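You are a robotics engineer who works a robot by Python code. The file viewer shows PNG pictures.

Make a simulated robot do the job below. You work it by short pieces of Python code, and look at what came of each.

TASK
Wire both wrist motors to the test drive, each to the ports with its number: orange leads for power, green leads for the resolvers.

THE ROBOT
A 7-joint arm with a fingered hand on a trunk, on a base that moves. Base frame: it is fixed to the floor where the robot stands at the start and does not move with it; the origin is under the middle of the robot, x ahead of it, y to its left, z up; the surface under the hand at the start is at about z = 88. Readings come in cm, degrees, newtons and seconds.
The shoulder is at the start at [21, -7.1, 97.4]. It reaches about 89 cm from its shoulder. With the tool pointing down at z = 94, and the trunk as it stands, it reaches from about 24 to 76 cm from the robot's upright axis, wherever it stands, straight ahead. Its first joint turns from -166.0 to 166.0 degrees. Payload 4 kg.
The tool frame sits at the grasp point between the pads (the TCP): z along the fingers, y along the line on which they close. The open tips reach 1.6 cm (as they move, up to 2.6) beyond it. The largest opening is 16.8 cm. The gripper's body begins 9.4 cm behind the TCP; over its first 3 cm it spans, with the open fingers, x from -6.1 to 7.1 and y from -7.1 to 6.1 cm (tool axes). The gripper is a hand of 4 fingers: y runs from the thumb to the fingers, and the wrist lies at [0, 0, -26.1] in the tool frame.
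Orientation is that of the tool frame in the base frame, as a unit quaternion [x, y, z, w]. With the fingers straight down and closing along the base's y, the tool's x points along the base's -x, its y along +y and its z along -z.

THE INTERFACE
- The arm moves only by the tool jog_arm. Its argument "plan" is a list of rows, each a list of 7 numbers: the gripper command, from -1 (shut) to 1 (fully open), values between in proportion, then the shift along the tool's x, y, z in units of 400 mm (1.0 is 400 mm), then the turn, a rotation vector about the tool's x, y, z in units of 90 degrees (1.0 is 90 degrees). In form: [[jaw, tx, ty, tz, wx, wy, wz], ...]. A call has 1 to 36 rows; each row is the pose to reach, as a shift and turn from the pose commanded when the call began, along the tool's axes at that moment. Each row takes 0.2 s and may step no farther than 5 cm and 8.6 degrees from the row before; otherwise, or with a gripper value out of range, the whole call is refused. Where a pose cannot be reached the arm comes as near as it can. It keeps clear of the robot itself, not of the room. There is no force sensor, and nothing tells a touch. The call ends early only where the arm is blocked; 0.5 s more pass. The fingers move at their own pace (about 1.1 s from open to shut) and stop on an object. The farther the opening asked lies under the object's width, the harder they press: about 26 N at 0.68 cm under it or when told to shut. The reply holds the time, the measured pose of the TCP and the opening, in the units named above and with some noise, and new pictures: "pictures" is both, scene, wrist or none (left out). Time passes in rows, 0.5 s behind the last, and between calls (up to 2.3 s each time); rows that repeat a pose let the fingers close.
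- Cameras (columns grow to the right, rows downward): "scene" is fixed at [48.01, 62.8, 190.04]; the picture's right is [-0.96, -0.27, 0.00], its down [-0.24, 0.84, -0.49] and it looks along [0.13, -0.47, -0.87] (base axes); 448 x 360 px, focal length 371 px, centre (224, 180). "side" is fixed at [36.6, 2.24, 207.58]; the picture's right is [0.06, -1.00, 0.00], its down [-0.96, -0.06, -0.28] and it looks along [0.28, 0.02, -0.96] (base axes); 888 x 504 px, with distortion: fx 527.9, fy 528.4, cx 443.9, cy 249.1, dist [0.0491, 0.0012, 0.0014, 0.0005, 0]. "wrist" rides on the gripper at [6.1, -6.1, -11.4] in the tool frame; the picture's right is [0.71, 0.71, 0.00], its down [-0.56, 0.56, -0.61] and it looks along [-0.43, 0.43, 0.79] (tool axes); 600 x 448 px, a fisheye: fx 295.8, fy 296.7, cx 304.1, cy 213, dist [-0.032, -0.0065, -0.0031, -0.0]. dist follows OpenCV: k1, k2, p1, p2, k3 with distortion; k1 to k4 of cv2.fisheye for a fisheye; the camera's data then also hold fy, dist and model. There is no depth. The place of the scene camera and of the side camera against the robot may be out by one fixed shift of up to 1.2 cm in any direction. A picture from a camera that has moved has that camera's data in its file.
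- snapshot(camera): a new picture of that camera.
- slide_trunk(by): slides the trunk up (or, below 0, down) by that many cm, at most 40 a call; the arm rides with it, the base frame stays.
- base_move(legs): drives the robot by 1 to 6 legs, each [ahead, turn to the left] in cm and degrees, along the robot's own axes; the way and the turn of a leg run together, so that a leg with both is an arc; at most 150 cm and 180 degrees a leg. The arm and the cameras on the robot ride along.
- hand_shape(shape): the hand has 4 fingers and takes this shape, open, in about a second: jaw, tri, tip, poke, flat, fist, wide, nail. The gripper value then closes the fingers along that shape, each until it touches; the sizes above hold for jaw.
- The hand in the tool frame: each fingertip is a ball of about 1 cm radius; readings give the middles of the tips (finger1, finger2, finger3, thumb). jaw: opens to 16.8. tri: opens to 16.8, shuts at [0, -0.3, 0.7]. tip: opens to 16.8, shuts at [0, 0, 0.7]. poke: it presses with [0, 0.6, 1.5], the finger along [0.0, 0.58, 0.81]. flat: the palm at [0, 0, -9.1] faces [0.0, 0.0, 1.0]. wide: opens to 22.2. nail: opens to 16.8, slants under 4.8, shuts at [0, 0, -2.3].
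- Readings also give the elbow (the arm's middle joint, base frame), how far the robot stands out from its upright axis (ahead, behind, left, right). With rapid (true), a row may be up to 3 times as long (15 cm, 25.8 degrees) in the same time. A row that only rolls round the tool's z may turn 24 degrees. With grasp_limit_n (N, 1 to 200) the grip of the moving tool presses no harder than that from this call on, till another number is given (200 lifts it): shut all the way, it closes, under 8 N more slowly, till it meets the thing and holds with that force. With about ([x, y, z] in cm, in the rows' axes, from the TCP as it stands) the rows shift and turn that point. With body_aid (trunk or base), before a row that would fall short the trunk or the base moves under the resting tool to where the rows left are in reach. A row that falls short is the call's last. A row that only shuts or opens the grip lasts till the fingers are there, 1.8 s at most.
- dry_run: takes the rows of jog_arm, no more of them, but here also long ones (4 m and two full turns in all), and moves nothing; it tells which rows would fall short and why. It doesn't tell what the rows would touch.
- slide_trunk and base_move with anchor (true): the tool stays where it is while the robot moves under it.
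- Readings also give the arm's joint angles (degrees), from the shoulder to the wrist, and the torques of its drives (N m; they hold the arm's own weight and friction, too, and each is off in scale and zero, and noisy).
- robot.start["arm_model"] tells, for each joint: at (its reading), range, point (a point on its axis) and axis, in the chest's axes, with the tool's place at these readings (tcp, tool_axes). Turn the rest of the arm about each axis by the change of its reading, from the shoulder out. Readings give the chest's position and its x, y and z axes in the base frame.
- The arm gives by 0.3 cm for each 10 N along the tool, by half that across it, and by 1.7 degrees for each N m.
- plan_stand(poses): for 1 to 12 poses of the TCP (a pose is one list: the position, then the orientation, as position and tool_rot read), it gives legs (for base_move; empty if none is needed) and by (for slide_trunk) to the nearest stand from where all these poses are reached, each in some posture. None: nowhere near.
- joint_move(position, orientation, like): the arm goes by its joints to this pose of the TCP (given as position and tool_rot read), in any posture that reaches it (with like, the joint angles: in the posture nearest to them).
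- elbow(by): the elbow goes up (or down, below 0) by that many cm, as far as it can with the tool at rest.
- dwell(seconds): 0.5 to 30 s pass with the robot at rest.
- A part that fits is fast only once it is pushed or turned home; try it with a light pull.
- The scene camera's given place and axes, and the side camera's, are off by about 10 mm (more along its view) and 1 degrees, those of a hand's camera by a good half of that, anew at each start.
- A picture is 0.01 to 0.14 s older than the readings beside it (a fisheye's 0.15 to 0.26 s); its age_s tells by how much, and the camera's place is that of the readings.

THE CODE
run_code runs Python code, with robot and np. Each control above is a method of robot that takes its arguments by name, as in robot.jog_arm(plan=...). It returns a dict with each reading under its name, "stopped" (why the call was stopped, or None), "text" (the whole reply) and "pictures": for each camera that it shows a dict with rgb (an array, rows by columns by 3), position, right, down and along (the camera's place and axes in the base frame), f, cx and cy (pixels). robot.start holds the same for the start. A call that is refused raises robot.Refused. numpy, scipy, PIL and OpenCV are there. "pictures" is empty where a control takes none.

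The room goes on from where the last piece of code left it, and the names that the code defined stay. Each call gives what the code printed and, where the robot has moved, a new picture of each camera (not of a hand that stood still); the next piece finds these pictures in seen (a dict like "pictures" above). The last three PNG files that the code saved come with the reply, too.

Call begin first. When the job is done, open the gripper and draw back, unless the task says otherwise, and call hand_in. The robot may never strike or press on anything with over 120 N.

Request:
begin()

```text
The code runs in /workdir/runs/start0.
t: 0.0
position: [37.13, 10.59, 120.22]
tool_rot: [0.0, 1.0, 0.0, 0.0]
finger_gap: 16.79
shape: jaw
fingertips: [[9.25, -0.02, 0.69], [0.06, 9.36, 0.7], [-9.29, -0.06, 0.64], [0.03, -9.26, 0.72]]
joint angles: [25.5, -73.3, -9.8, 76.9, 0.0, 112.9, -42.2]
joint torques: [0.21, 0.24, -5.38, -5.68, 0.01, 0.01, -0.07]
elbow: [20.32, -7.78, 132.03]
trunk travel left (down, up): [-53.8, 5.2]
robot x, y, heading: [-0.14, -0.01, 0.1]
stands out: [47.7, 25.5, 26.7, 26.7]
chest position: [0.1, -0.02, 105.44]
chest axes: [[1.0, 0.0, 0.0], [0.0, 1.0, 0.0], [0.0, 0.0, 1.0]]
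at 0 s; pictures: scene, wrist, side
```

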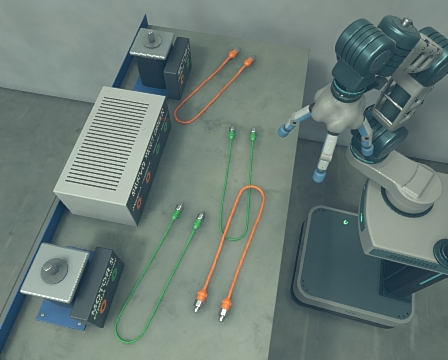

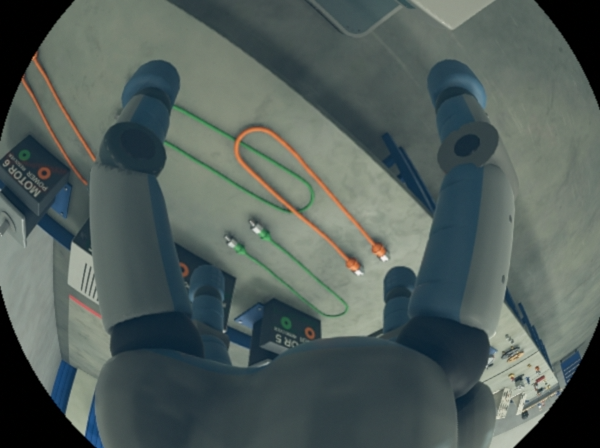

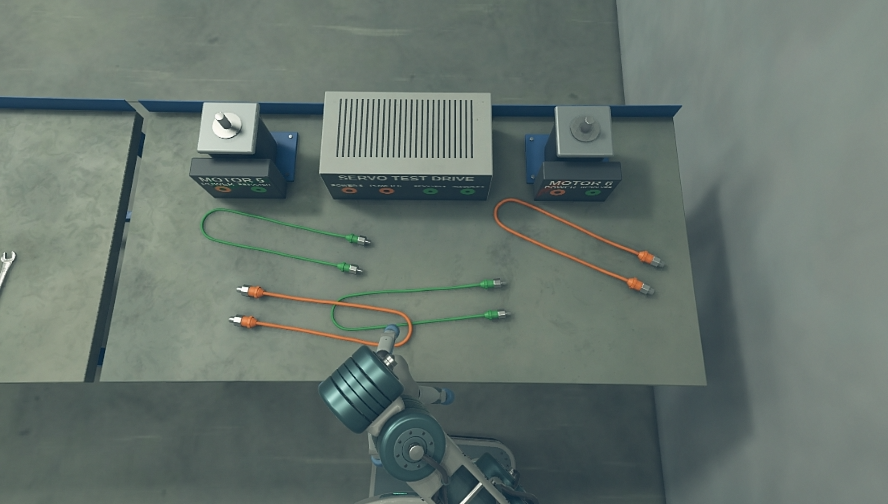

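```python
import numpy as np, cv2
from PIL import Image
print(robot.start.keys())
for k,v in robot.start.items():
    if k not in('pictures','text'): print(k,v)
for k,p in robot.start['pictures'].items():
    print(k,{a:(b if a!='rgb' else b.shape) for a,b in p.items()})
def crop(p,x0,y0,x1,y1,s,name):
    im=p['rgb'] if isinstance(p,dict) else p
    c=cv2.resize(im[y0:y1,x0:x1],None,fx=s,fy=s,interpolation=cv2.INTER_CUBIC)
    Image.fromarray(c).save(name)
P=robot.start['pictures']
crop(P['side'],170,80,430,360,4,'a.png')
crop(P['side'],410,80,690,360,4,'b.png')
crop(P['scene'],0,0,320,360,3,'c.png')
```

```text
dict_keys(['stopped', 'text', 't', 'position', 'tool_rot', 'finger_gap', 'shape', 'fingertips', 'joint angles', 'joint torques', 'elbow', 'trunk travel left (down, up)', 'robot x, y, heading', 'stands out', 'chest position', 'chest axes', 'pictures', 'arm_model'])
stopped None
t 0.0
position [37.13, 10.59, 120.22]
tool_rot [0.0, 1.0, 0.0, 0.0]
finger_gap 16.79
shape jaw
fingertips [[9.25, -0.02, 0.69], [0.06, 9.36, 0.7], [-9.29, -0.06, 0.64], [0.03, -9.26, 0.72]]
joint angles [25.5, -73.3, -9.8, 76.9, 0.0, 112.9, -42.2]
joint torques [0.21, 0.24, -5.38, -5.68, 0.01, 0.01, -0.07]
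elbow [20.32, -7.78, 132.03]
trunk travel left (down, up) [-53.8, 5.2]
robot x, y, heading [-0.14, -0.01, 0.1]
stands out [47.7, 25.5, 26.7, 26.7]
chest position [0.1, -0.02, 105.44]
chest axes [[1.0, 0.0, 0.0], [0.0, 1.0, 0.0], [0.0, 0.0, 1.0]]
arm_model {'at': [25.46, -73.28, -9.76, 76.87, -0.01, 112.89, -42.17], 'range': [[-164.0, 164.0], [-135.0, 135.0], [-84.0, 118.0], [2.0, 147.0], [-84.0, 84.0], [-115.0, 115.0], [-172.0, 172.0]], 'point': [[6.0, 0.0, -15.97], [20.99, -7.14, -7.97], [20.99, -7.14, 0.01], [20.38, -7.81, 26.46], [32.53, 5.59, 38.0], [37.16, 10.71, 40.92], [37.16, 10.71, 33.92]], 'axis': [[0.0, 0.0, -1.0], [0.0, 0.0, -1.0], [-0.7411, 0.6714, 0.0], [-0.7411, 0.6714, 0.0], [0.2611, 0.2883, -0.9213], [-0.7412, 0.6713, -0.0001], [0.0001, 0.0, -1.0]], 'slides': [False, False, False, False, False, False, False], 'tcp': [37.16, 10.71, 14.84], 'tool_axes': [[-1.0, -0.0001, -0.0001], [-0.0001, 1.0, 0.0], [0.0001, 0.0, -1.0]]}
scene {'position': array([ 48.01,  62.8 , 190.04]), 'right': array([-0.9629, -0.2699,  0.    ]), 'down': array([-0.236 ,  0.8418, -0.4855]), 'along': array([ 0.131 , -0.4674, -0.8743]), 'f': 371.2, 'cx': 224.0, 'cy': 180.0, 'age_s': 0.048, 'rgb': (360, 448, 3)}
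wrist {'position': array([ 30.99,   4.65, 131.67]), 'right': array([-0.7057,  0.7085,  0.    ]), 'down': array([0.5586, 0.5565, 0.6151]), 'along': array([ 0.4357,  0.4341, -0.7884]), 'f': 295.8, 'cx': 304.1, 'cy': 213.0, 'fy': 296.7, 'dist': array([-0.032 , -0.0065, -0.0031, -0.    ]), 'model': 'fisheye', 'age_s': 0.197, 'rgb': (448, 600, 3)}
side {'position': array([ 36.6 ,   2.24, 207.58]), 'right': array([ 0.0618, -0.9981,  0.    ]), 'down': array([-0.9594, -0.0594, -0.2756]), 'along': array([ 0.2751,  0.017 , -0.9613]), 'f': 527.9, 'cx': 443.9, 'cy': 249.1, 'fy': 528.4, 'dist': array([0.0491, 0.0012, 0.0014, 0.0005, 0.    ]), 'model': 'radial', 'age_s': 0.029, 'rgb': (504, 888, 3)}
at 0 s; pictures: a.png, b.png, c.png
```

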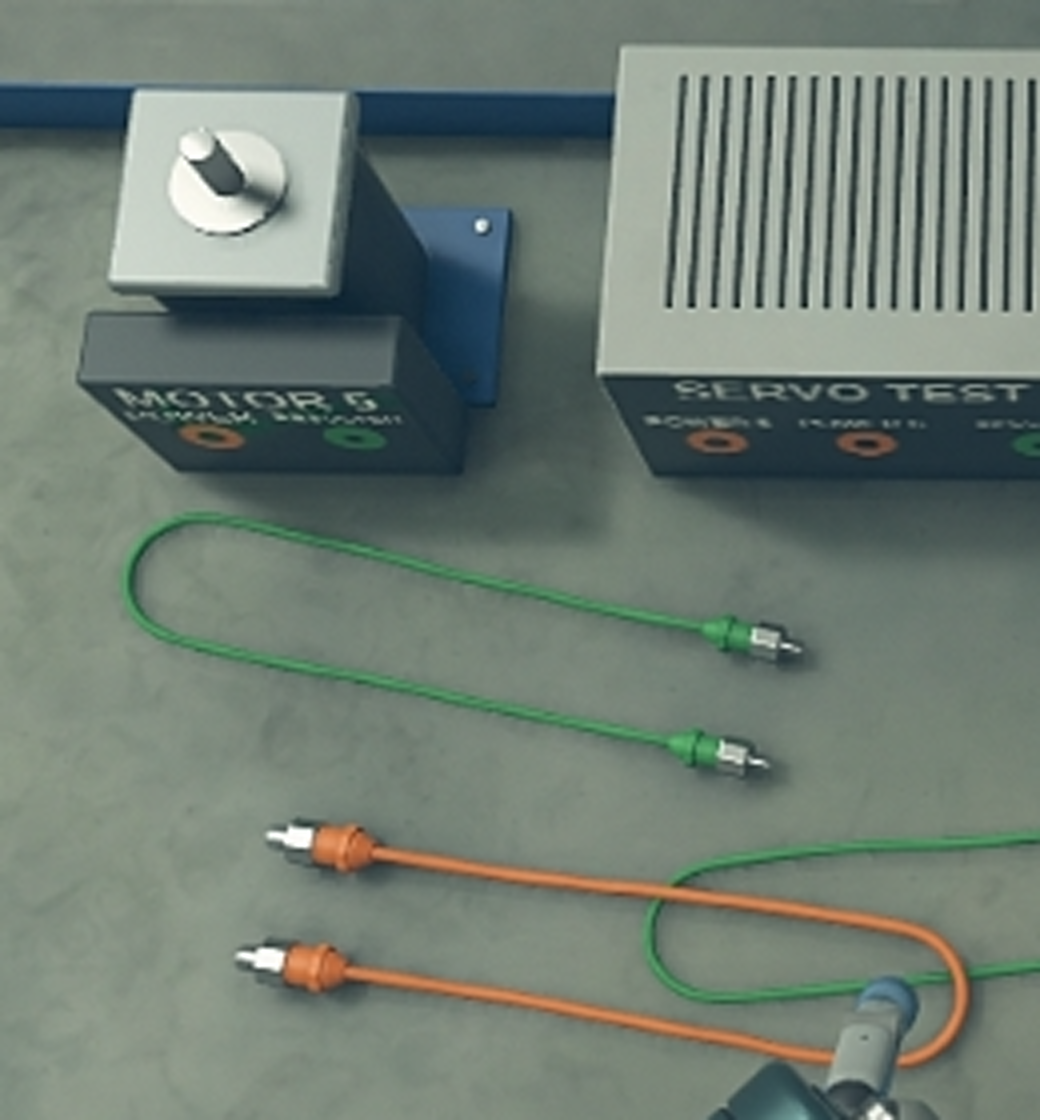

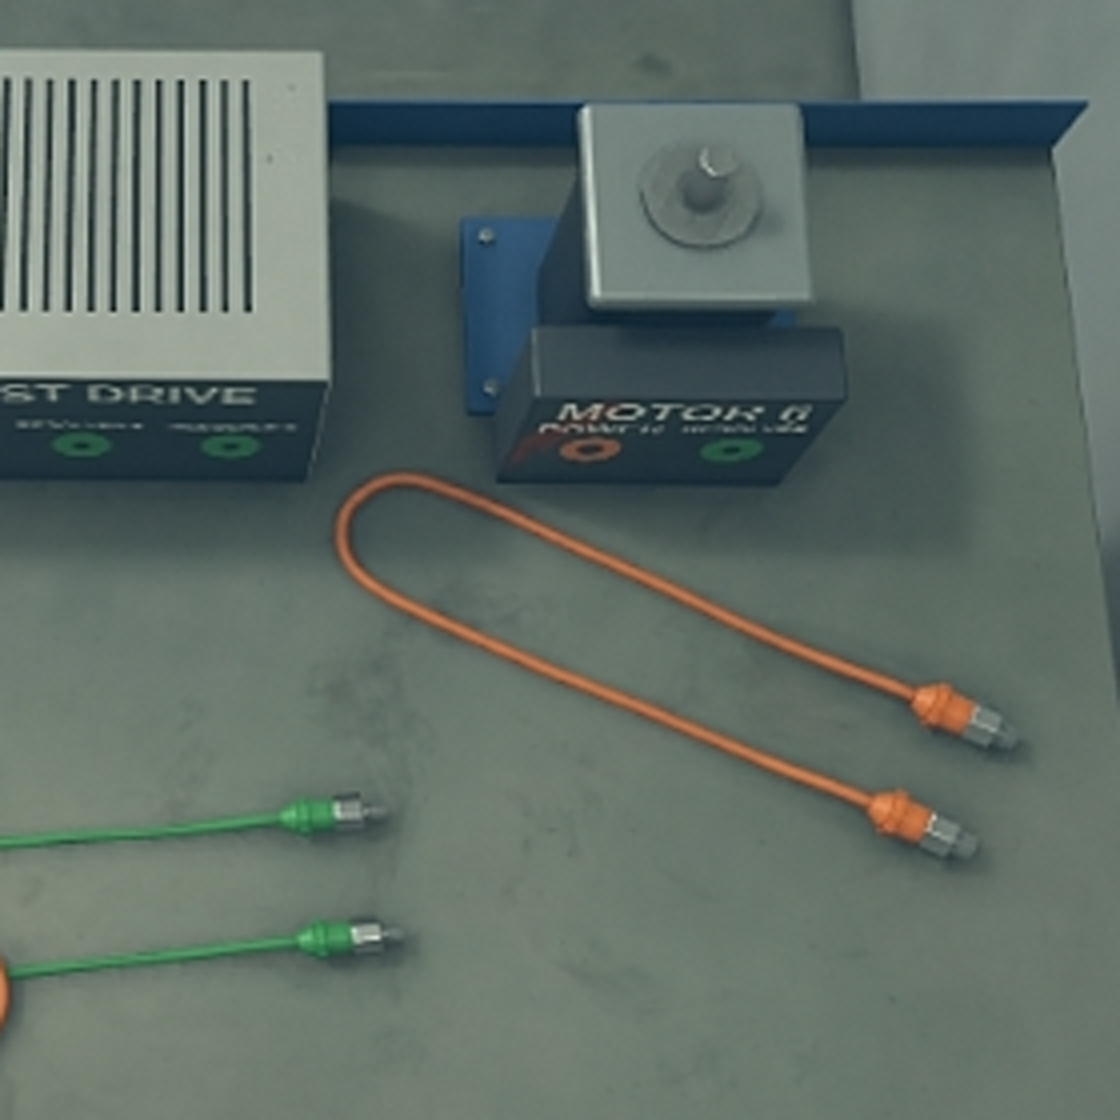

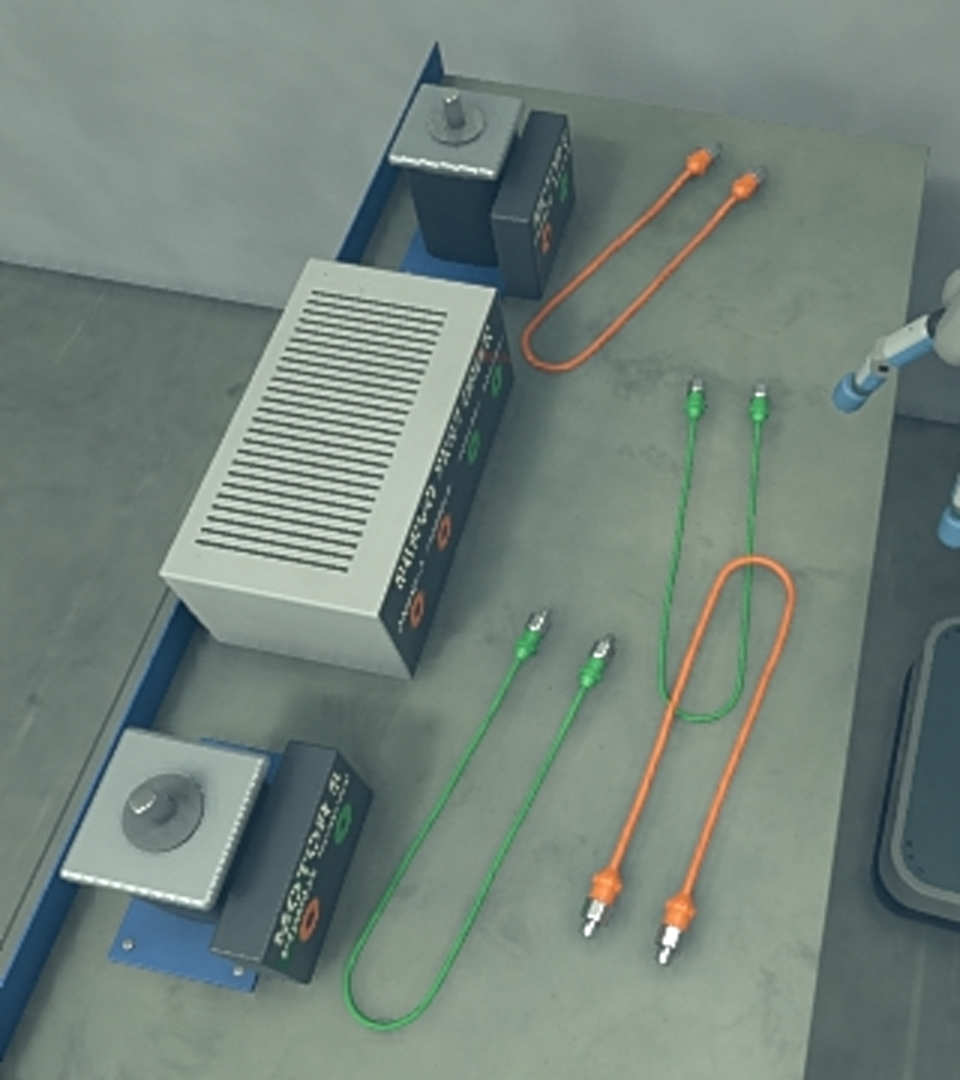

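```python
from scipy.spatial.transform import Rotation as Rot
from scipy.optimize import least_squares
np.set_printoptions(precision=2,suppress=True,linewidth=150)
def camR(p): return np.array([p['right'],p['down'],p['along']]).T
def ray(p,u,v):
    K=np.array([[p['f'],0,p['cx']],[0,p.get('fy',p['f']),p['cy']],[0,0,1.]])
    pt=np.array([[[u,v]]],float)
    m=p.get('model')
    if m=='fisheye':
        x=(u-p['cx'])/p['f']; y=(v-p['cy'])/p['fy']; td=np.hypot(x,y); k=p['dist']
        t=td
        for i in range(20):
            g=t*(1+k[0]*t**2+k[1]*t**4+k[2]*t**6+k[3]*t**8)-td
            t-=g/(1+3*k[0]*t**2+5*k[1]*t**4+7*k[2]*t**6+9*k[3]*t**8)
        d=np.array([np.sin(t)*x/max(td,1e-9),np.sin(t)*y/max(td,1e-9),np.cos(t)])
    elif m=='radial':
        n=cv2.undistortPoints(pt,K,np.array(p['dist']))[0,0]; d=np.array([n[0],n[1],1.])
    else:
        d=np.array([(u-p['cx'])/p['f'],(v-p['cy'])/p['f'],1.])
    d=camR(p)@d
    return np.array(p['position'],float),d/np.linalg.norm(d)
def proj(p,X):
    X=np.atleast_2d(np.array(X,float))
    c=(X-p['position'])@camR(p)
    m=p.get('model')
    if m=='fisheye':
        r=np.hypot(c[:,0],c[:,1]); t=np.arctan2(r,c[:,2]); k=p['dist']
        td=t*(1+k[0]*t**2+k[1]*t**4+k[2]*t**6+k[3]*t**8)
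        o=np.c_[p['cx']+p['f']*td*c[:,0]/np.maximum(r,1e-9),p['cy']+p['fy']*td*c[:,1]/np.maximum(r,1e-9)]
    elif m=='radial':
        K=np.array([[p['f'],0,p['cx']],[0,p['fy'],p['cy']],[0,0,1.]])
        o=cv2.projectPoints(c,np.zeros(3),np.zeros(3),K,np.array(p['dist']))[0][:,0]
    else:
        o=np.c_[p['cx']+p['f']*c[:,0]/c[:,2],p['cy']+p['f']*c[:,1]/c[:,2]]
    return o[0] if len(o)==1 else o
def onz(p,u,v,z):
    o,d=ray(p,u,v); return o+d*(z-o[2])/d[2]
def tri(rays):
    A=np.zeros((3,3));b=np.zeros(3)
    for o,d in rays:
        M=np.eye(3)-np.outer(d,d);A+=M;b+=M@o
    X=np.linalg.solve(A,b)
    return X,[np.linalg.norm(np.cross(X-o,d)) for o,d in rays]
A=lambda x,y:(170+x/4-.375,80+y/4-.375); B=lambda x,y:(410+x/4-.375,80+y/4-.375); C=lambda x,y:(x/3-.33,y/3-.33)
pts={'m5p':(A(210,437),C(309,920)),'m5r':(A(355,438),C(343,822)),'dp1':(A(717,441),C(417,609)),'dp2':(A(867,444),C(444,531)),
'dr1':(B(82,445),C(474,446)),'dr2':(B(229,446),C(496,381)),'m6p':(B(590,449),C(546,238)),'m6r':(B(730,450),C(564,188)),
'gA1tip':(A(800,650),C(545,610)),'gA1back':(A(705,629),C(519,660)),'gA2tip':(A(768,765),C(610,636)),'gA2back':(A(670,743),C(587,688)),
'oA1tip':(A(267,835),C(588,935)),'oA1back':(A(376,853),C(612,870)),'oA2tip':(A(236,958),C(663,963)),'oA2back':(A(345,972),C(686,895)),
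'gB1tip':(B(387,811),C(697,378)),'gB1back':(B(281,820),C(694,421)),'gB2tip':(B(403,934),C(761,383)),'gB2back':(B(299,941),C(758,426)),
'oB1tip':(B(1018,742),C(719,146)),'oB1back':(B(915,697),C(689,174)),'oB2tip':(B(978,850),C(764,168)),'oB2back':(B(870,803),C(735,198)),
'drvTL':(A(598,373),C(378,614)),'drvTR':(B(330,378),C(496,289)),'drvBL':(A(655,474),C(412,680)),'m5BR':(A(462,472),C(373,792)),'m6BL':(B(497,482),C(541,298))}
for k,(a,c) in pts.items():
    X,e=tri([ray(P['side'],*a),ray(P['scene'],*c)]); print(k,X,np.round(e,2),onz(P['side'],*a,89))
```

```text
m5p [79.94 54.57 97.02] [0.73 0.73] [82.25 58.29 89.  ]
m5r [80.45 46.56 97.06] [0.79 0.79] [82.74 49.72 89.  ]
dp1 [81.86 26.46 96.78] [0.96 0.96] [83.93 28.11 89.  ]
dp2 [82.38 18.02 96.69] [1.08 1.08] [84.31 19.09 89.  ]
dr1 [82.96  8.13 96.82] [1.15 1.15] [84.9   8.56 89.  ]
dr2 [83.58 -0.17 96.64] [1.24 1.24] [85.38 -0.29 89.  ]
m6p [ 84.89 -20.55  96.53] [1.43 1.43] [ 86.5  -21.95  89.  ]
m6r [ 85.3  -28.37  96.65] [1.48 1.48] [ 86.94 -30.29  89.  ]
gA1tip [71.48 21.31 91.91] [1.13 1.13] [71.16 21.82 89.  ]
gA1back [72.31 26.9  91.81] [1.01 1.01] [72.1 27.5 89. ]
gA2tip [64.55 22.35 92.18] [1.11 1.11] [64.16 22.96 89.  ]
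gA2back [65.26 27.98 92.21] [0.9 0.9] [65.11 28.74 89.  ]
oA1tip [58.44 49.1  93.06] [0.79 0.79] [58.4  50.82 89.  ]
oA1back [58.06 43.33 92.22] [0.91 0.91] [57.72 44.54 89.  ]
oA2tip [51.75 49.55 93.02] [0.87 0.87] [51.38 51.31 89.  ]
oA2back [51.37 43.73 92.72] [0.88 0.88] [50.94 45.18 89.  ]
gB1tip [ 64.45 -10.36  91.07] [1.38 1.38] [ 63.51 -10.45  89.  ]
gB1back [63.31 -4.38 91.57] [1.25 1.25] [62.6  -4.41 89.  ]
gB2tip [ 57.48 -11.42  91.35] [1.36 1.36] [ 56.5  -11.54  89.  ]
gB2back [56.57 -5.68 91.5 ] [1.23 1.23] [55.73 -5.71 89.  ]
oB1tip [ 70.84 -45.55  91.62] [1.64 1.64] [ 69.87 -46.36  89.  ]
oB1back [ 73.22 -40.04  91.37] [1.66 1.66] [ 72.19 -40.65  89.  ]
oB2tip [ 64.4  -42.85  92.08] [1.66 1.66] [ 63.4  -43.79  89.  ]
oB2back [ 66.68 -37.11  91.91] [1.62 1.62] [ 65.73 -37.87  89.  ]
drvTL [ 81.66  31.18 105.54] [0.85 0.85] [87.89 35.79 89.  ]
drvTR [ 84.2   -5.1  105.13] [1.18 1.18] [90.19 -6.2  89.  ]
drvBL [81.84 31.18 90.75] [0.86 0.86] [81.59 31.58 89.  ]
m5BR [81.   42.33 91.29] [0.82 0.82] [80.98 43.06 89.  ]
m6BL [ 84.55 -16.14  91.51] [1.4 1.4] [ 84.05 -16.43  89.  ]
at 0 s; pictures: none, as the robot has not moved
```

```python
import time
shots={}
for sh in ['tri','tip','nail','jaw']:
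    r=robot.hand_shape(shape=sh); print(sh,r['finger_gap'],r['fingertips'])
    for g in [-0.5,-0.75,-1]:
        r=robot.jog_arm(plan=[[g,0,0,0,0,0,0]],pictures='both'); print('  ',g,r['finger_gap'],r['fingertips'],r['t'])
        shots[sh,g]=r['pictures']
print(r['text']); print(r['pictures'].keys())
Image.fromarray(np.vstack([np.hstack([shots[s,-0.75]['wrist']['rgb'] for s in ss]) for ss in (['tri','tip'],['nail','jaw'])])).save('a.png')
Image.fromarray(np.vstack([np.hstack([cv2.resize(shots[s,-0.75]['scene']['rgb'][40:220,250:430],None,fx=3,fy=3,interpolation=cv2.INTER_CUBIC) for s in ss]) for ss in (['tri','tip'],['nail','jaw'])])).save('b.png')
```

```text
tri 16.79 [[9.25, -0.02, 0.69], [0.06, 9.36, 0.7], [-9.29, -0.06, 0.64], [0.03, -9.26, 0.72]]
   -0.5 4.31 [[2.89, 0.0, 0.66], [0.0, 2.85, 0.66], [-2.94, -0.01, 0.62], [0.01, -3.05, 0.59]] 3.5
   -0.75 1.99 [[2.06, 0.08, 0.76], [0.03, 1.95, 0.72], [-2.01, 0.01, 0.68], [0.04, -1.96, 0.7]] 5.2
   -1 0.02 [[1.03, 0.04, 0.75], [0.04, 0.91, 0.8], [-0.98, -0.03, 0.77], [-0.04, -0.91, 0.8]] 6.5
tip 16.7 [[11.49, -0.01, -0.55], [-0.01, 8.48, 1.07], [-11.53, 0.03, -0.53], [0.01, -8.72, 0.95]]
   -0.5 4.2 [[12.38, -0.04, -1.29], [-0.02, 2.9, 0.65], [-12.38, -0.03, -1.3], [-0.01, -3.05, 0.56]] 10.1
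   -0.75 2.06 [[11.76, 0.08, -0.64], [0.03, 0.52, -0.12], [-11.84, -0.05, -0.65], [-0.01, -1.09, 0.04]] 11.4
   -1 0.0 [[11.85, 0.05, -0.75], [-0.04, 0.55, 0.59], [-11.83, -0.03, -0.82], [-0.04, -0.61, 0.49]] 12.8
nail 16.69 [[12.42, -0.01, -1.27], [0.07, 8.43, 1.01], [-12.43, -0.03, -1.26], [-0.06, -8.6, 0.88]]
   -0.5 4.32 [[12.42, -0.01, -1.27], [-0.01, 3.17, -2.4], [-12.43, -0.03, -1.26], [-0.05, -3.14, -2.24]] 16.1
   -0.75 2.04 [[12.42, -0.01, -1.27], [0.08, 1.99, -2.4], [-12.43, -0.03, -1.26], [-0.01, -1.99, -2.34]] 17.7
   -1 0.02 [[11.89, -0.01, -0.83], [-0.03, 0.62, -2.44], [-11.9, -0.02, -0.86], [0.05, -0.62, -2.46]] 19.1
jaw 16.63 [[9.42, -0.02, 0.7], [-0.02, 8.48, 1.05], [-9.37, 0.07, 0.71], [0.0, -8.87, 0.77]]
   -0.5 4.13 [[3.04, 0.02, 0.64], [0.03, 3.15, 0.72], [-2.94, 0.02, 0.73], [-0.01, -3.01, 0.71]] 22.5
   -0.75 2.15 [[1.79, -0.03, 0.59], [0.05, 1.78, 0.59], [-1.87, 0.01, 0.66], [-0.01, -1.88, 0.62]] 23.9
   -1 0.02 [[0.99, 0.02, 0.67], [-0.07, 0.91, 0.7], [-1.03, 0.01, 0.73], [0.08, -0.88, 0.69]] 25.2
t: 25.2
position: [37.13, 10.59, 120.22]
tool_rot: [0.0, 1.0, 0.0, 0.0]
finger_gap: 0.02
shape: jaw
fingertips: [[0.99, 0.02, 0.67], [-0.07, 0.91, 0.7], [-1.03, 0.01, 0.73], [0.08, -0.88, 0.69]]
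joint angles: [25.5, -73.3, -9.8, 76.9, 0.0, 112.9, -42.2]
joint torques: [0.26, 0.24, -5.3, -5.66, 0.02, 0.0, -0.09]
elbow: [20.32, -7.78, 132.03]
joints allow a turn about the tool's z of: [230.0, -130.0]
trunk travel left (down, up): [-53.8, 5.2]
robot x, y, heading: [-0.14, -0.01, 0.1]
stands out: [43.2, 25.5, 26.7, 26.7]
chest position: [0.1, -0.02, 105.44]
chest axes: [[1.0, 0.0, 0.0], [0.0, 1.0, 0.0], [0.0, 0.0, 1.0]]
dict_keys(['scene', 'wrist'])
at 25 s; pictures: scene, wrist, side, a.png, b.png
```

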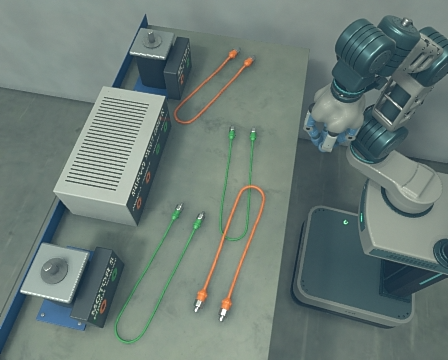

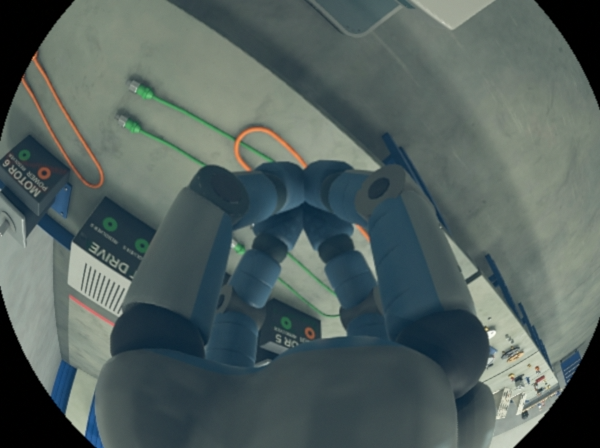

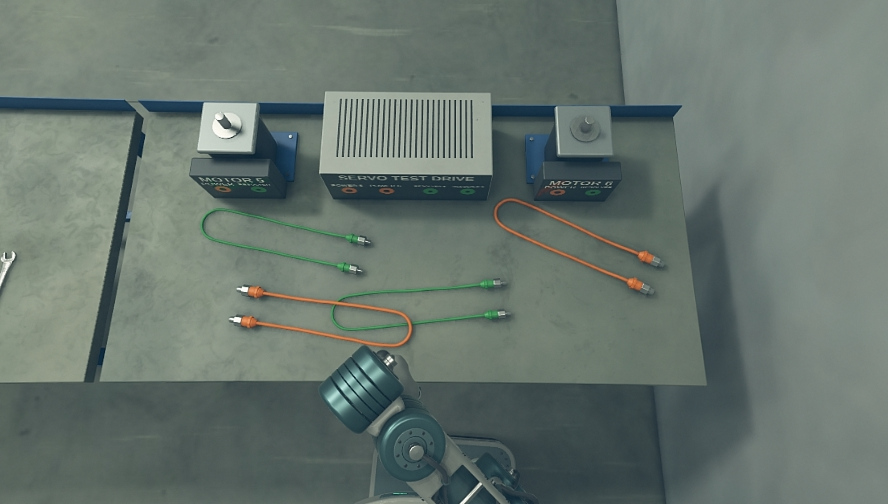

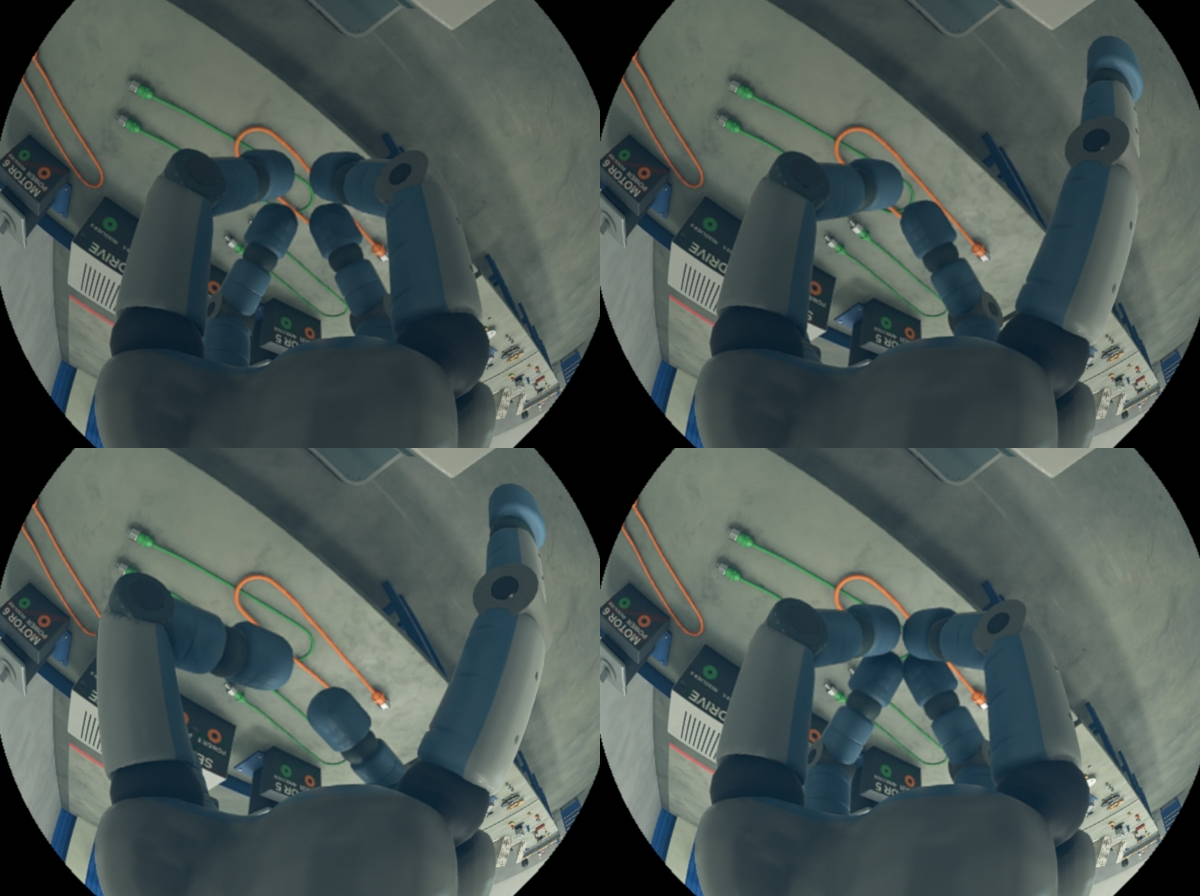

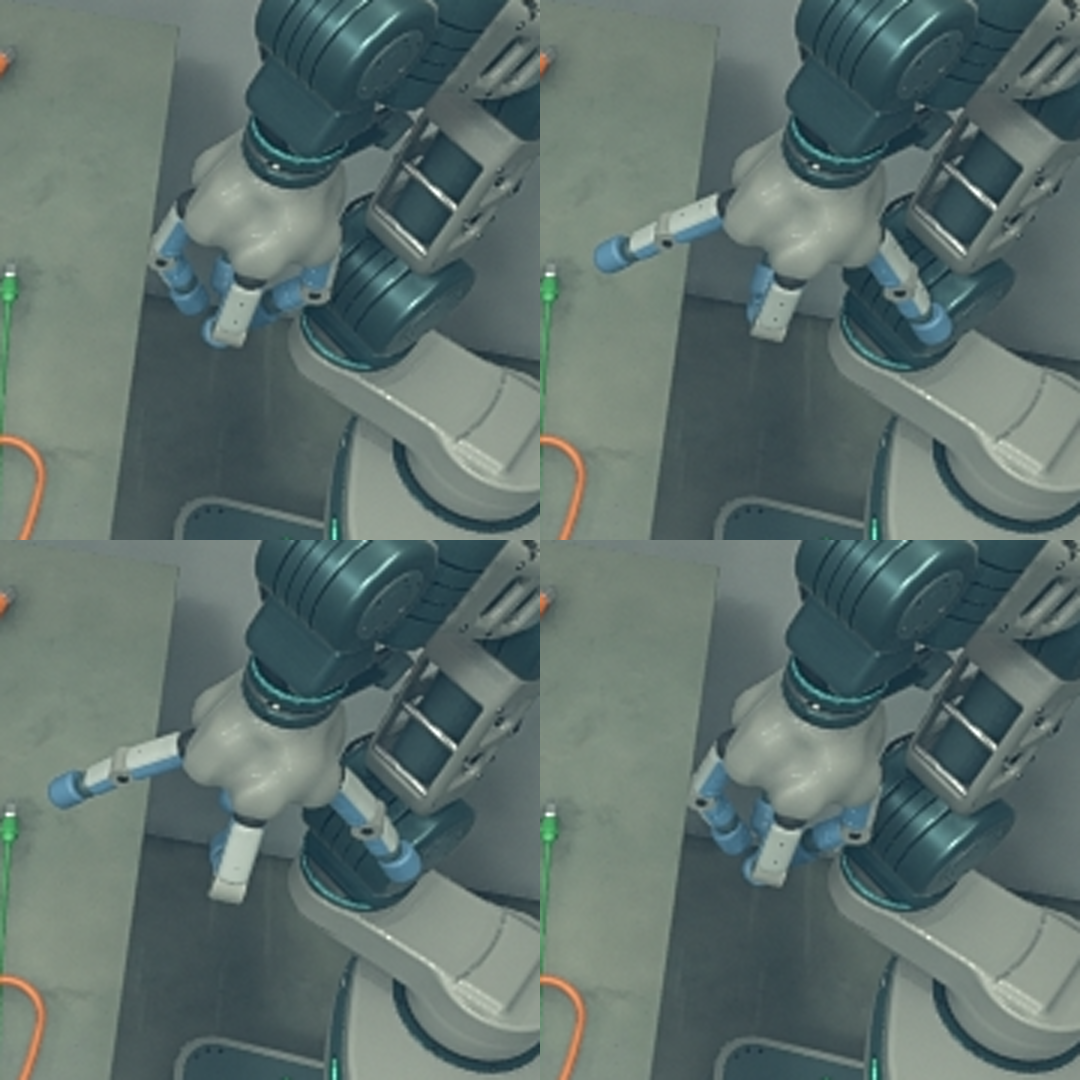

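```python
import pickle
q2=1/np.sqrt(2)
TG=np.array([[-q2,q2,0],[q2,q2,0],[0,0,-1.]]).T   # columns: fwd, left, up of the grip frame, in tool axes
def RG(psi,th=0,roll=0): return (Rot.from_euler('z',psi,degrees=True)*Rot.from_euler('x',roll,degrees=True)*Rot.from_euler('y',-th,degrees=True)).as_matrix()
def RT(psi,th=0,roll=0): return RG(psi,th,roll)@TG.T
S={'p':np.array(r['position']),'R':Rot.from_quat(r['tool_rot']).as_matrix(),'g':-1,'r':r}
def meas(r): return np.array(r['position']),Rot.from_quat(r['tool_rot']).as_matrix()
def sync(r):
    S['p'],S['R']=meas(r); S['r']=r
def mkrows(way,g=None,step=3.,astep=6.,p0=None,R0=None):
    p0=S['p'] if p0 is None else p0; R0=S['R'] if R0 is None else R0
    g=S['g'] if g is None else g
    rows=[];pa,Ra=p0,R0
    for pb,Rb in way:
        pb=np.array(pb,float)
        rv=Rot.from_matrix(Ra.T@Rb).as_rotvec()
        n=max(1,int(np.ceil(max(np.linalg.norm(pb-pa)/step,np.degrees(np.linalg.norm(rv))/astep))))
        for i in range(1,n+1):
            rows.append((pa+(pb-pa)*i/n,Ra@Rot.from_rotvec(rv*i/n).as_matrix()))
        pa,Ra=pb,Rb
    return rows
def enc(rows,g,p0,R0):
    return [[float(g)]+list(map(float,R0.T@(p-p0)/40))+list(map(float,Rot.from_matrix(R0.T@R).as_rotvec()/(np.pi/2))) for p,R in rows]
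def show(r,tag=''):
    p,R=meas(r); G=R@TG
    e=Rot.from_matrix(G).as_euler('ZXY',degrees=True)
    print(tag,'t',r['t'],'p',p,'psi,roll,th',np.array([e[0],e[1],-e[2]]),'err',p-S['p'],'gap',r['finger_gap'],'q',r['joint angles'],'chest',r['chest position'][2],'STOP '+str(r['stopped']) if r['stopped'] else '')
def go(p=None,R=None,g=None,step=3.,astep=6.,way=None,pics=None,quiet=False,hold=0,**kw):
    if way is None: way=[(S['p'] if p is None else p,S['R'] if R is None else R)]
    if g is not None: S['g']=g
    rows=mkrows(way,step=step,astep=astep); rows+= [rows[-1]]*hold
    while rows:
        n=1
        while n<min(36,len(rows)) and np.linalg.norm(Rot.from_matrix(S['R'].T@rows[n][1]).as_rotvec())<2.8: n+=1
        ch,rows=rows[:n],rows[n:]
        a=dict(kw)
        if pics and not rows: a['pictures']=pics
        r=robot.jog_arm(plan=enc(ch,S['g'],S['p'],S['R']),**a)
        S['p'],S['R']=ch[-1]; S['r']=r
        if r['stopped'] or np.linalg.norm(meas(r)[0]-S['p'])>1.0:
            show(r,'!!'); print(r['text']); sync(r); raise RuntimeError('stopped')
    if not quiet: show(r)
    return r
def dry(way):
    rows=mkrows(way,step=12,astep=25)
    return robot.dry_run(plan=enc(rows,S['g'],S['p'],S['R']))['text']
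V=[]
def snap(tag='',cam='wrist'):
    r=robot.snapshot(camera=cam); p=r['pictures'][cam]
    rr=r if 'position' in r else S['r']
    p['tp'],p['tR']=meas(rr); p['tag']=tag; p['cam']=cam; p['tips']=np.array(rr['fingertips']); p['cmd']=(S['p'].copy(),S['R'].copy()); p['base']=rr['robot x, y, heading']
    V.append(p); p['i']=len(V)-1
    return p
print(dry([([55,12,112],RT(3,20)),([66,12,104],RT(3,35))]))
r=go([55,12,112],RT(3,20),g=1)
r=robot.snapshot(camera='wrist'); print(r.keys()); print(r['text'])
```

```text
every row is in reach
fingertips at the last pose, as now bent (base frame): [[65.8, 12.8, 103.0], [66.9, 12.8, 103.8], [67.0, 11.5, 103.8], [65.9, 11.5, 103.1]]
 t 27.4 p [ 55.02  12.15 112.11] psi,roll,th [ 3.22 -0.08 19.91] err [0.02 0.15 0.11] gap 16.76 q [45.2, -73.0, 31.1, 39.9, -84.7, 98.2, 62.9] chest 105.46 
dict_keys(['stopped', 'text', 'taken', 'pictures'])
taken
at 27 s; pictures: scene, wrist, side
```

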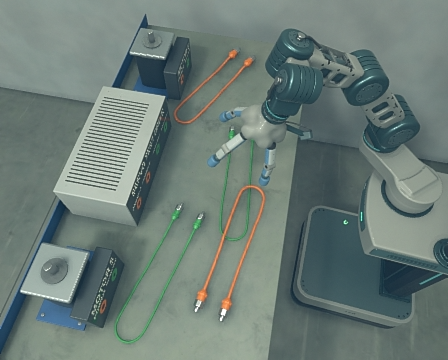

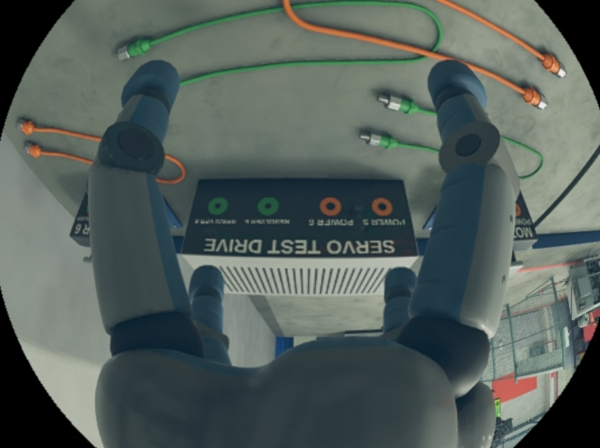

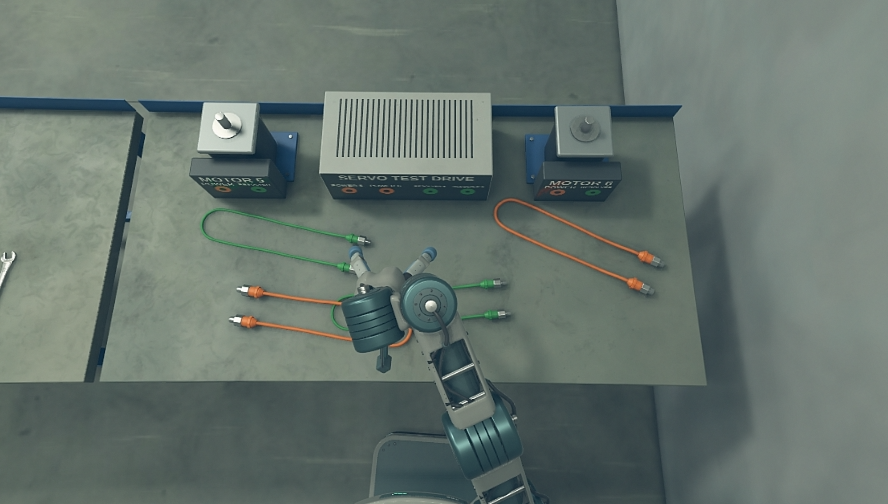

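```python
def view(p,name,box=None,s=2,flip=True):
    im=p['rgb']
    if box: im=im[box[1]:box[3],box[0]:box[2]]
    im=cv2.resize(im,None,fx=s,fy=s,interpolation=cv2.INTER_CUBIC)
    if flip: im=im[::-1,::-1]
    if name: Image.fromarray(np.ascontiguousarray(im)).save(name)
    return im
def snapall(tag=''):
    r=robot.dwell(seconds=0.5); S['r']=r
    return [snap(tag,c) for c in ('wrist','side','scene')]
snapall('d0')
for p,R in [([66,13,106],RT(3,25)),([70,5,101],RT(3,25)),([70,21,101],RT(3,25))]:
    print(dry([(p,R)])[:200])
    go(p,R); snapall('d')
Image.fromarray(np.vstack([view(V[i],None,(130,130,470,330),3) for i in (6,9)])).save('a.png')
print([ (v['i'],v['cam']) for v in V])
```

```text
every row is in reach
fingertips at the last pose, as now bent (base frame): [[60.0, 19.4, 102.6], [72.0, 20.1, 108.2], [72.6, 6.9, 108.2], [60.7, 6.3, 102.6]]
 t 29.4 p [ 65.99  13.11 106.  ] psi,roll,th [ 3.06 -0.25 24.93] err [-0.01  0.11  0.  ] gap 16.76 q [43.1, -66.8, 57.6, 6.3, -72.8, 99.1, 46.3] chest 105.08 
would fall short: row 1 (row 1: joint 4, 5 at its end (1 is at the shoulder); short by 3.4 cm and 0.0 degrees; another posture of the arm reaches the last pose; with body_aid the robot looks for a pla
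!! t 31.2 p [ 68.97   7.19 102.5 ] psi,roll,th [ 3.08  0.13 24.08] err [-1.03  2.19  1.5 ] gap 16.76 q [43.9, -58.3, 64.2, 1.6, -84.6, 94.6, 50.0] chest 105.99 
t: 31.2
position: [68.97, 7.19, 102.5]
tool_rot: [0.35, 0.913, 0.086, 0.19]
finger_gap: 16.76
shape: jaw
fingertips: [[9.28, -0.07, 0.74], [-0.02, 9.38, 0.72], [-9.31, 0.02, 0.67], [-0.01, -9.26, 0.67]]
joint angles: [43.9, -58.3, 64.2, 1.6, -84.6, 94.6, 50.0]
joint torques: [0.25, -0.01, -18.41, -5.14, 0.57, 0.09, -0.07]
elbow: [42.23, -5.27, 114.0]
out of reach, approached as far as the arm can: row 4 (row 4: joint 4, 5 at its end (1 is at the shoulder); short by 2.8 cm and 1.0 degrees)
joints allow a turn about the tool's z of: [120.0, -220.0]
trunk travel left (down, up): [-53.8, 5.2]
robot x, y, heading: [-0.14, -0.01, 0.1]
stands out: [77.3, 25.5, 26.7, 26.7]
chest position: [0.03, 0.0, 105.99]
chest axes: [[1.0, 0.0, -0.0001], [0.0, 1.0, 0.0001], [0.0001, -0.0001, 1.0]]
Traceback (most recent call last):
  File "code5", line 15, in <module>
    go(p,R); snapall('d')
    ~~^^^^^
  File "code4", line 42, in go
    show(r,'!!'); print(r['text']); sync(r); raise RuntimeError('stopped')
                                             ^^^^^^^^^^^^^^^^^^^^^^^^^^^^^
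RuntimeError: stopped
at 31 s; pictures: scene, wrist, side
```

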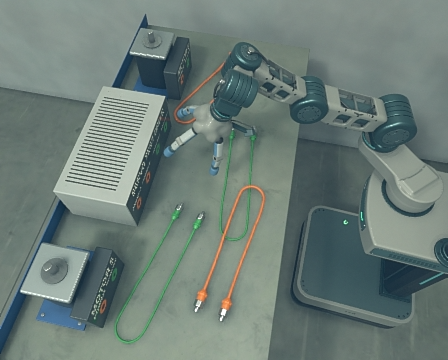

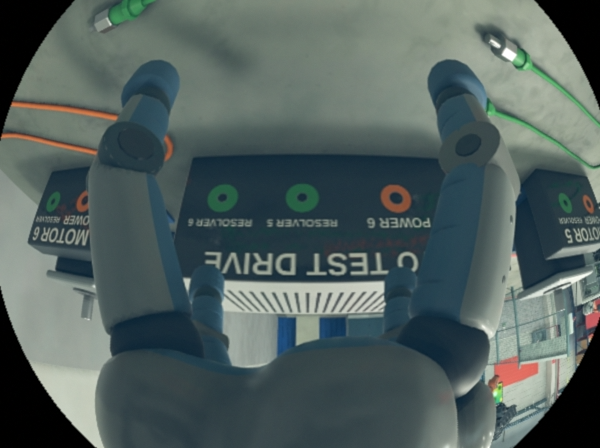

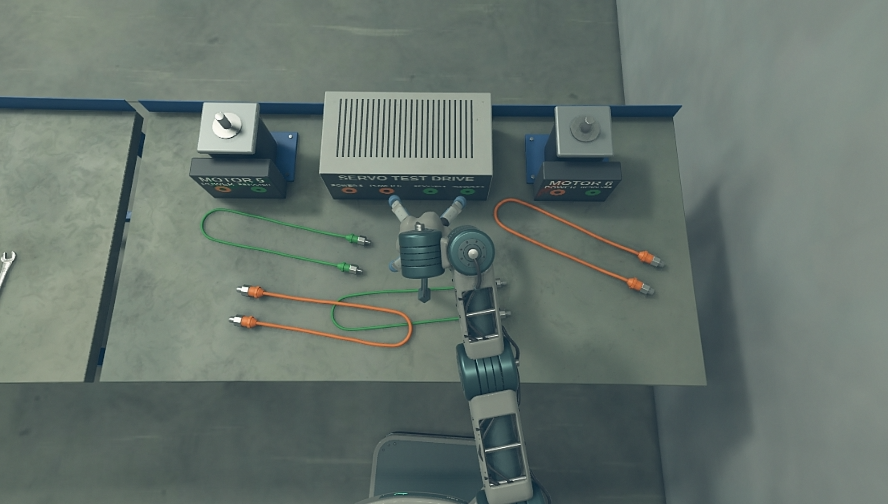

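```python
snapall('d2')
AM=robot.start['arm_model']; q0=np.array(AM['at']); PT=np.array(AM['point']); AX=np.array(AM['axis']); AX/=np.linalg.norm(AX,axis=1)[:,None]
RNG=np.array(AM['range'])
def fk(q,chest=(0,0,105.44),hd=0,allp=False):
    R=np.eye(3);t=np.zeros(3);ps=[];axs=[]
    for i in range(7):
        ps.append(R@PT[i]+t);axs.append(R@AX[i])
        Ri=Rot.from_rotvec(AX[i]*np.radians(q[i]-q0[i])).as_matrix()
        t=t+R@(PT[i]-Ri@PT[i]);R=R@Ri
    Rb=Rot.from_euler('z',hd,degrees=True).as_matrix()
    p=Rb@(R@np.array(AM['tcp'])+t)+chest; Rt=Rb@R@np.array(AM['tool_axes']).T
    if allp: return p,Rt,np.array(ps)@Rb.T+chest,np.array(axs)@Rb.T
    return p,Rt
r=S['r']; print(fk(r['joint angles'],r['chest position'],0.1),meas(r))
print(fk(np.zeros(7),allp=True))
def ik(p,R,qi,chest=(0,0,105.44),hd=0,w=0.002,qref=None):
    mid=RNG.mean(1);half=(RNG[:,1]-RNG[:,0])/2
    def f(q):
        a,b=fk(q,chest,hd)
        return np.r_[a-p,Rot.from_matrix(b.T@R).as_rotvec()*30,0.05*((q-mid)/half)**3]
    s=least_squares(f,np.clip(qi,RNG[:,0]+.1,RNG[:,1]-.1),bounds=(RNG[:,0],RNG[:,1]),max_nfev=60)
    return s.x,np.linalg.norm(s.fun[:6])
for p,R in [([77,13,94],RT(3,15)),([77,26,94],RT(3,15)),([77,0,94],RT(3,15)),([58,46,89],RT(90,15)),([72,25,89],RT(-95,15)),([64,-8,89],RT(-80,15))]:
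    for cx,cz in [(0,105),(0,110),(10,105),(10,110)]:
        out=[]
        for qi in ([25,-60,20,60,0,80,0],[-25,60,20,60,0,80,0]):
            q,e=ik(np.array(p),R,np.array(qi,float),(cx,0,cz)); out.append((np.round(q).astype(int).tolist(),round(e,2)))
        print(p,cx,cz,out)
```

```text
(array([ 69.02,   7.37, 102.71]), array([[-0.69,  0.61,  0.4 ],
       [ 0.67,  0.74,  0.02],
       [-0.28,  0.28, -0.92]])) (array([ 69.15,   7.21, 102.54]), array([[-0.68,  0.61,  0.4 ],
       [ 0.67,  0.74,  0.02],
       [-0.28,  0.28, -0.92]]))
(array([ 22.59,  -0.  , 186.4 ]), array([[-0., -1., -0.],
       [ 1., -0.,  0.],
       [-0., -0.,  1.]]), array([[  6.  ,   0.  ,  89.47],
       [ 22.6 ,  -0.  ,  97.47],
       [ 22.6 ,  -0.  , 105.45],
       [ 26.19,  -0.  , 131.67],
       [ 22.6 ,  -0.01, 152.82],
       [ 22.59,  -0.  , 160.32],
       [ 22.59,  -0.  , 167.32]]), array([[ 0.,  0., -1.],
       [ 0.,  0., -1.],
       [-0.,  1.,  0.],
       [-0.,  1.,  0.],
       [ 1.,  0., -0.],
       [-0.,  1.,  0.],
       [-0.,  0.,  1.]]))
[77, 13, 94] 0 105 [([-7, -6, 42, 61, 6, 62, -40], np.float64(0.0)), ([-15, 5, 42, 61, 4, 62, -41], np.float64(0.0))]
[77, 13, 94] 0 110 [([-2, -14, 45, 65, 5, 55, -38], np.float64(0.0)), ([-19, 11, 45, 66, 3, 54, -42], np.float64(0.0))]
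[77, 13, 94] 10 105 [([26, -55, 30, 81, 11, 55, -29], np.float64(0.0)), ([-43, 41, 25, 88, 0, 52, -46], np.float64(0.0))]
[77, 13, 94] 10 110 [([30, -59, 35, 82, 10, 48, -27], np.float64(0.0)), ([-42, 40, 29, 93, 0, 43, -46], np.float64(0.0))]
[77, 26, 94] 0 105 [([-25, 1, 61, 27, 24, 77, -48], np.float64(0.01)), ([-25, 1, 61, 27, 24, 77, -48], np.float64(0.01))]
[77, 26, 94] 0 110 [([-23, 0, 57, 45, 12, 64, -36], np.float64(0.0)), ([-23, 0, 57, 45, 12, 64, -36], np.float64(0.0))]
[77, 26, 94] 10 105 [([0, -37, 34, 75, 16, 58, -25], np.float64(0.0)), ([-44, 24, 31, 79, 7, 55, -35], np.float64(0.0))]
[77, 26, 94] 10 110 [([4, -42, 38, 77, 14, 51, -22], np.float64(0.0)), ([-45, 26, 35, 84, 6, 47, -34], np.float64(0.0))]
[77, 0, 94] 0 105 [([14, -18, 40, 64, 1, 61, -44], np.float64(0.0)), ([-12, 17, 40, 65, -4, 61, -49], np.float64(0.0))]
[77, 0, 94] 0 110 [([19, -25, 44, 68, 1, 53, -43], np.float64(0.0)), ([-16, 22, 43, 69, -4, 53, -51], np.float64(0.0))]
[77, 0, 94] 10 105 [([36, -49, 25, 89, 4, 52, -38], np.float64(0.0)), ([-30, 43, 22, 92, -7, 51, -56], np.float64(0.0))]
[77, 0, 94] 10 110 [([38, -52, 29, 92, 4, 44, -37], np.float64(0.0)), ([-34, 49, 28, 94, -6, 43, -58], np.float64(0.0))]
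[58, 46, 89] 0 105 [([-17, -23, 49, 60, -23, 60, -74], np.float64(0.0)), ([-32, -3, 45, 66, -23, 58, -79], np.float64(0.0))]
[58, 46, 89] 0 110 [([-16, -26, 52, 63, -19, 53, -78], np.float64(0.0)), ([-32, -4, 49, 70, -19, 51, -83], np.float64(0.0))]
[58, 46, 89] 10 105 [([-3, -51, 38, 78, -14, 51, -69], np.float64(0.0)), ([-43, 3, 27, 96, -16, 46, -82], np.float64(0.0))]
[58, 46, 89] 10 110 [([-2, -53, 43, 81, -12, 44, -71], np.float64(0.0)), ([-40, -2, 32, 99, -14, 38, -84], np.float64(0.0))]
[72, 25, 89] 0 105 [([-26, -4, 60, 42, 47, 75, 34], np.float64(4.91)), ([-26, -4, 60, 42, 47, 75, 34], np.float64(4.91))]
[72, 25, 89] 0 110 [([-26, -4, 67, 38, 44, 74, 37], np.float64(3.87)), ([-26, -4, 67, 38, 44, 74, 37], np.float64(3.87))]
[72, 25, 89] 10 105 [([-31, -5, 50, 59, 52, 76, 36], np.float64(0.0)), ([-31, -5, 50, 59, 52, 76, 36], np.float64(0.0))]
[72, 25, 89] 10 110 [([-25, -10, 50, 69, 32, 68, 56], np.float64(0.0)), ([-34, 1, 50, 69, 32, 67, 53], np.float64(0.0))]
[64, -8, 89] 0 105 [([23, -35, 30, 92, 27, 55, 24], np.float64(0.0)), ([-31, 40, 34, 86, 24, 53, 6], np.float64(0.0))]
[64, -8, 89] 0 110 [([26, -38, 36, 93, 23, 49, 29], np.float64(0.0)), ([-33, 43, 39, 87, 21, 46, 9], np.float64(0.0))]
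[64, -8, 89] 10 105 [([43, -64, 19, 110, 24, 52, 37], np.float64(0.0)), ([-49, 66, 22, 103, 19, 45, 3], np.float64(0.0))]
[64, -8, 89] 10 110 [([46, -67, 26, 110, 21, 45, 41], np.float64(0.0)), ([-51, 69, 29, 104, 17, 38, 5], np.float64(0.0))]
at 32 s; pictures: scene, wrist, side
```

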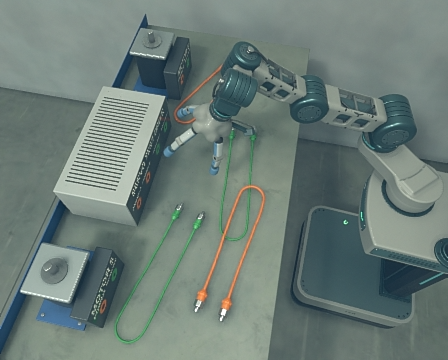

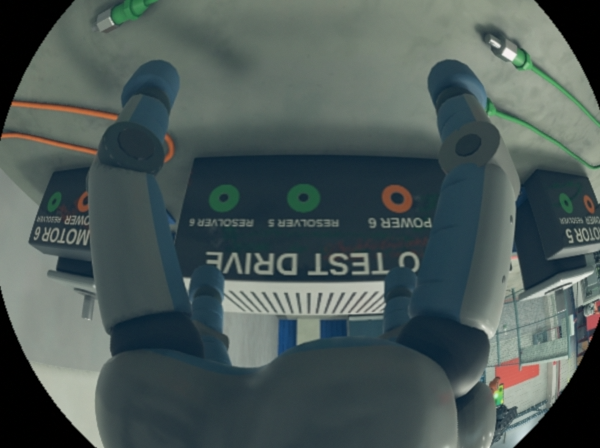

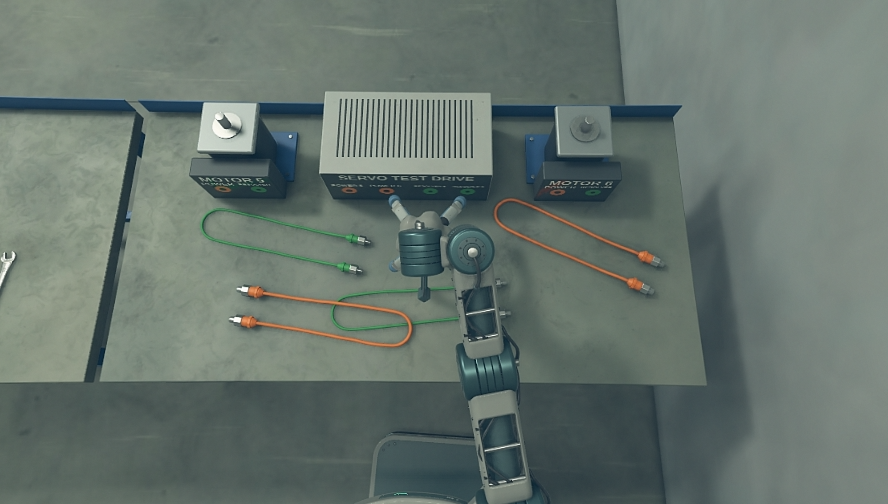

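```python
def jm(p,R,like=None):
    r=S['r']
    if like is None:
        like,e=ik(np.array(p,float),R,np.array([15,-35,30,75,0,60,r['joint angles'][6]],float),np.array(r['chest position']),r['robot x, y, heading'][2]); print('like',like,e)
    r=robot.joint_move(position=list(map(float,p)),orientation=list(map(float,Rot.from_matrix(R).as_quat())),like=list(map(float,like)))
    S['p'],S['R'],S['r']=np.array(p,float),R,r; show(r); return r
sync(S['r'])
go([62,10,112],RT(3,20))
r=robot.slide_trunk(by=4); sync(r); show(r)
jm([56,10,110],RT(3,15))
r=robot.base_move(legs=[[10,0]]); sync(r); print(r['text'])
```

```text
t 33.2 p [ 61.71  10.09 111.87] psi,roll,th [ 3.01  0.2  20.51] err [-0.29  0.09 -0.13] gap 16.76 q [46.9, -68.7, 40.9, 26.9, -67.4, 96.8, 40.0] chest 106.3 
 t 34.4 p [ 61.69  10.09 115.83] psi,roll,th [ 3.13  0.24 20.66] err [0. 0. 0.] gap 16.76 q [46.3, -68.1, 40.2, 27.5, -67.2, 96.8, 39.7] chest 110.19 
like [ 14.01 -44.82  -3.67 103.74  17.09  65.66 -33.54] 9.665434670902394e-06
 t 37.0 p [ 56.14   9.92 109.84] psi,roll,th [ 3.26 -0.02 15.23] err [ 0.14 -0.08 -0.16] gap 16.76 q [12.8, -43.0, -4.5, 105.0, 16.6, 65.0, -33.8] chest 110.3 
t: 38.2
position: [65.85, 9.91, 110.09]
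tool_rot: [0.353, 0.926, 0.053, 0.122]
finger_gap: 16.76
shape: jaw
fingertips: [[9.28, -0.07, 0.74], [-0.02, 9.38, 0.72], [-9.31, 0.02, 0.67], [-0.01, -9.26, 0.67]]
joint angles: [12.7, -43.1, -4.5, 104.8, 16.9, 65.3, -33.9]
joint torques: [-0.2, 0.03, -7.31, -6.59, 0.24, -0.56, -0.11]
elbow: [33.56, -3.05, 137.0]
trunk travel left (down, up): [-58.7, 0.3]
robot x, y, heading: [10.05, -0.04, -0.0]
stands out: [64.4, 25.5, 26.7, 26.7]
chest position: [9.95, -0.0, 110.27]
chest axes: [[1.0, 0.0002, 0.0012], [-0.0002, 1.0, 0.0], [-0.0012, 0.0, 1.0]]
at 38 s; pictures: scene, wrist, side
```

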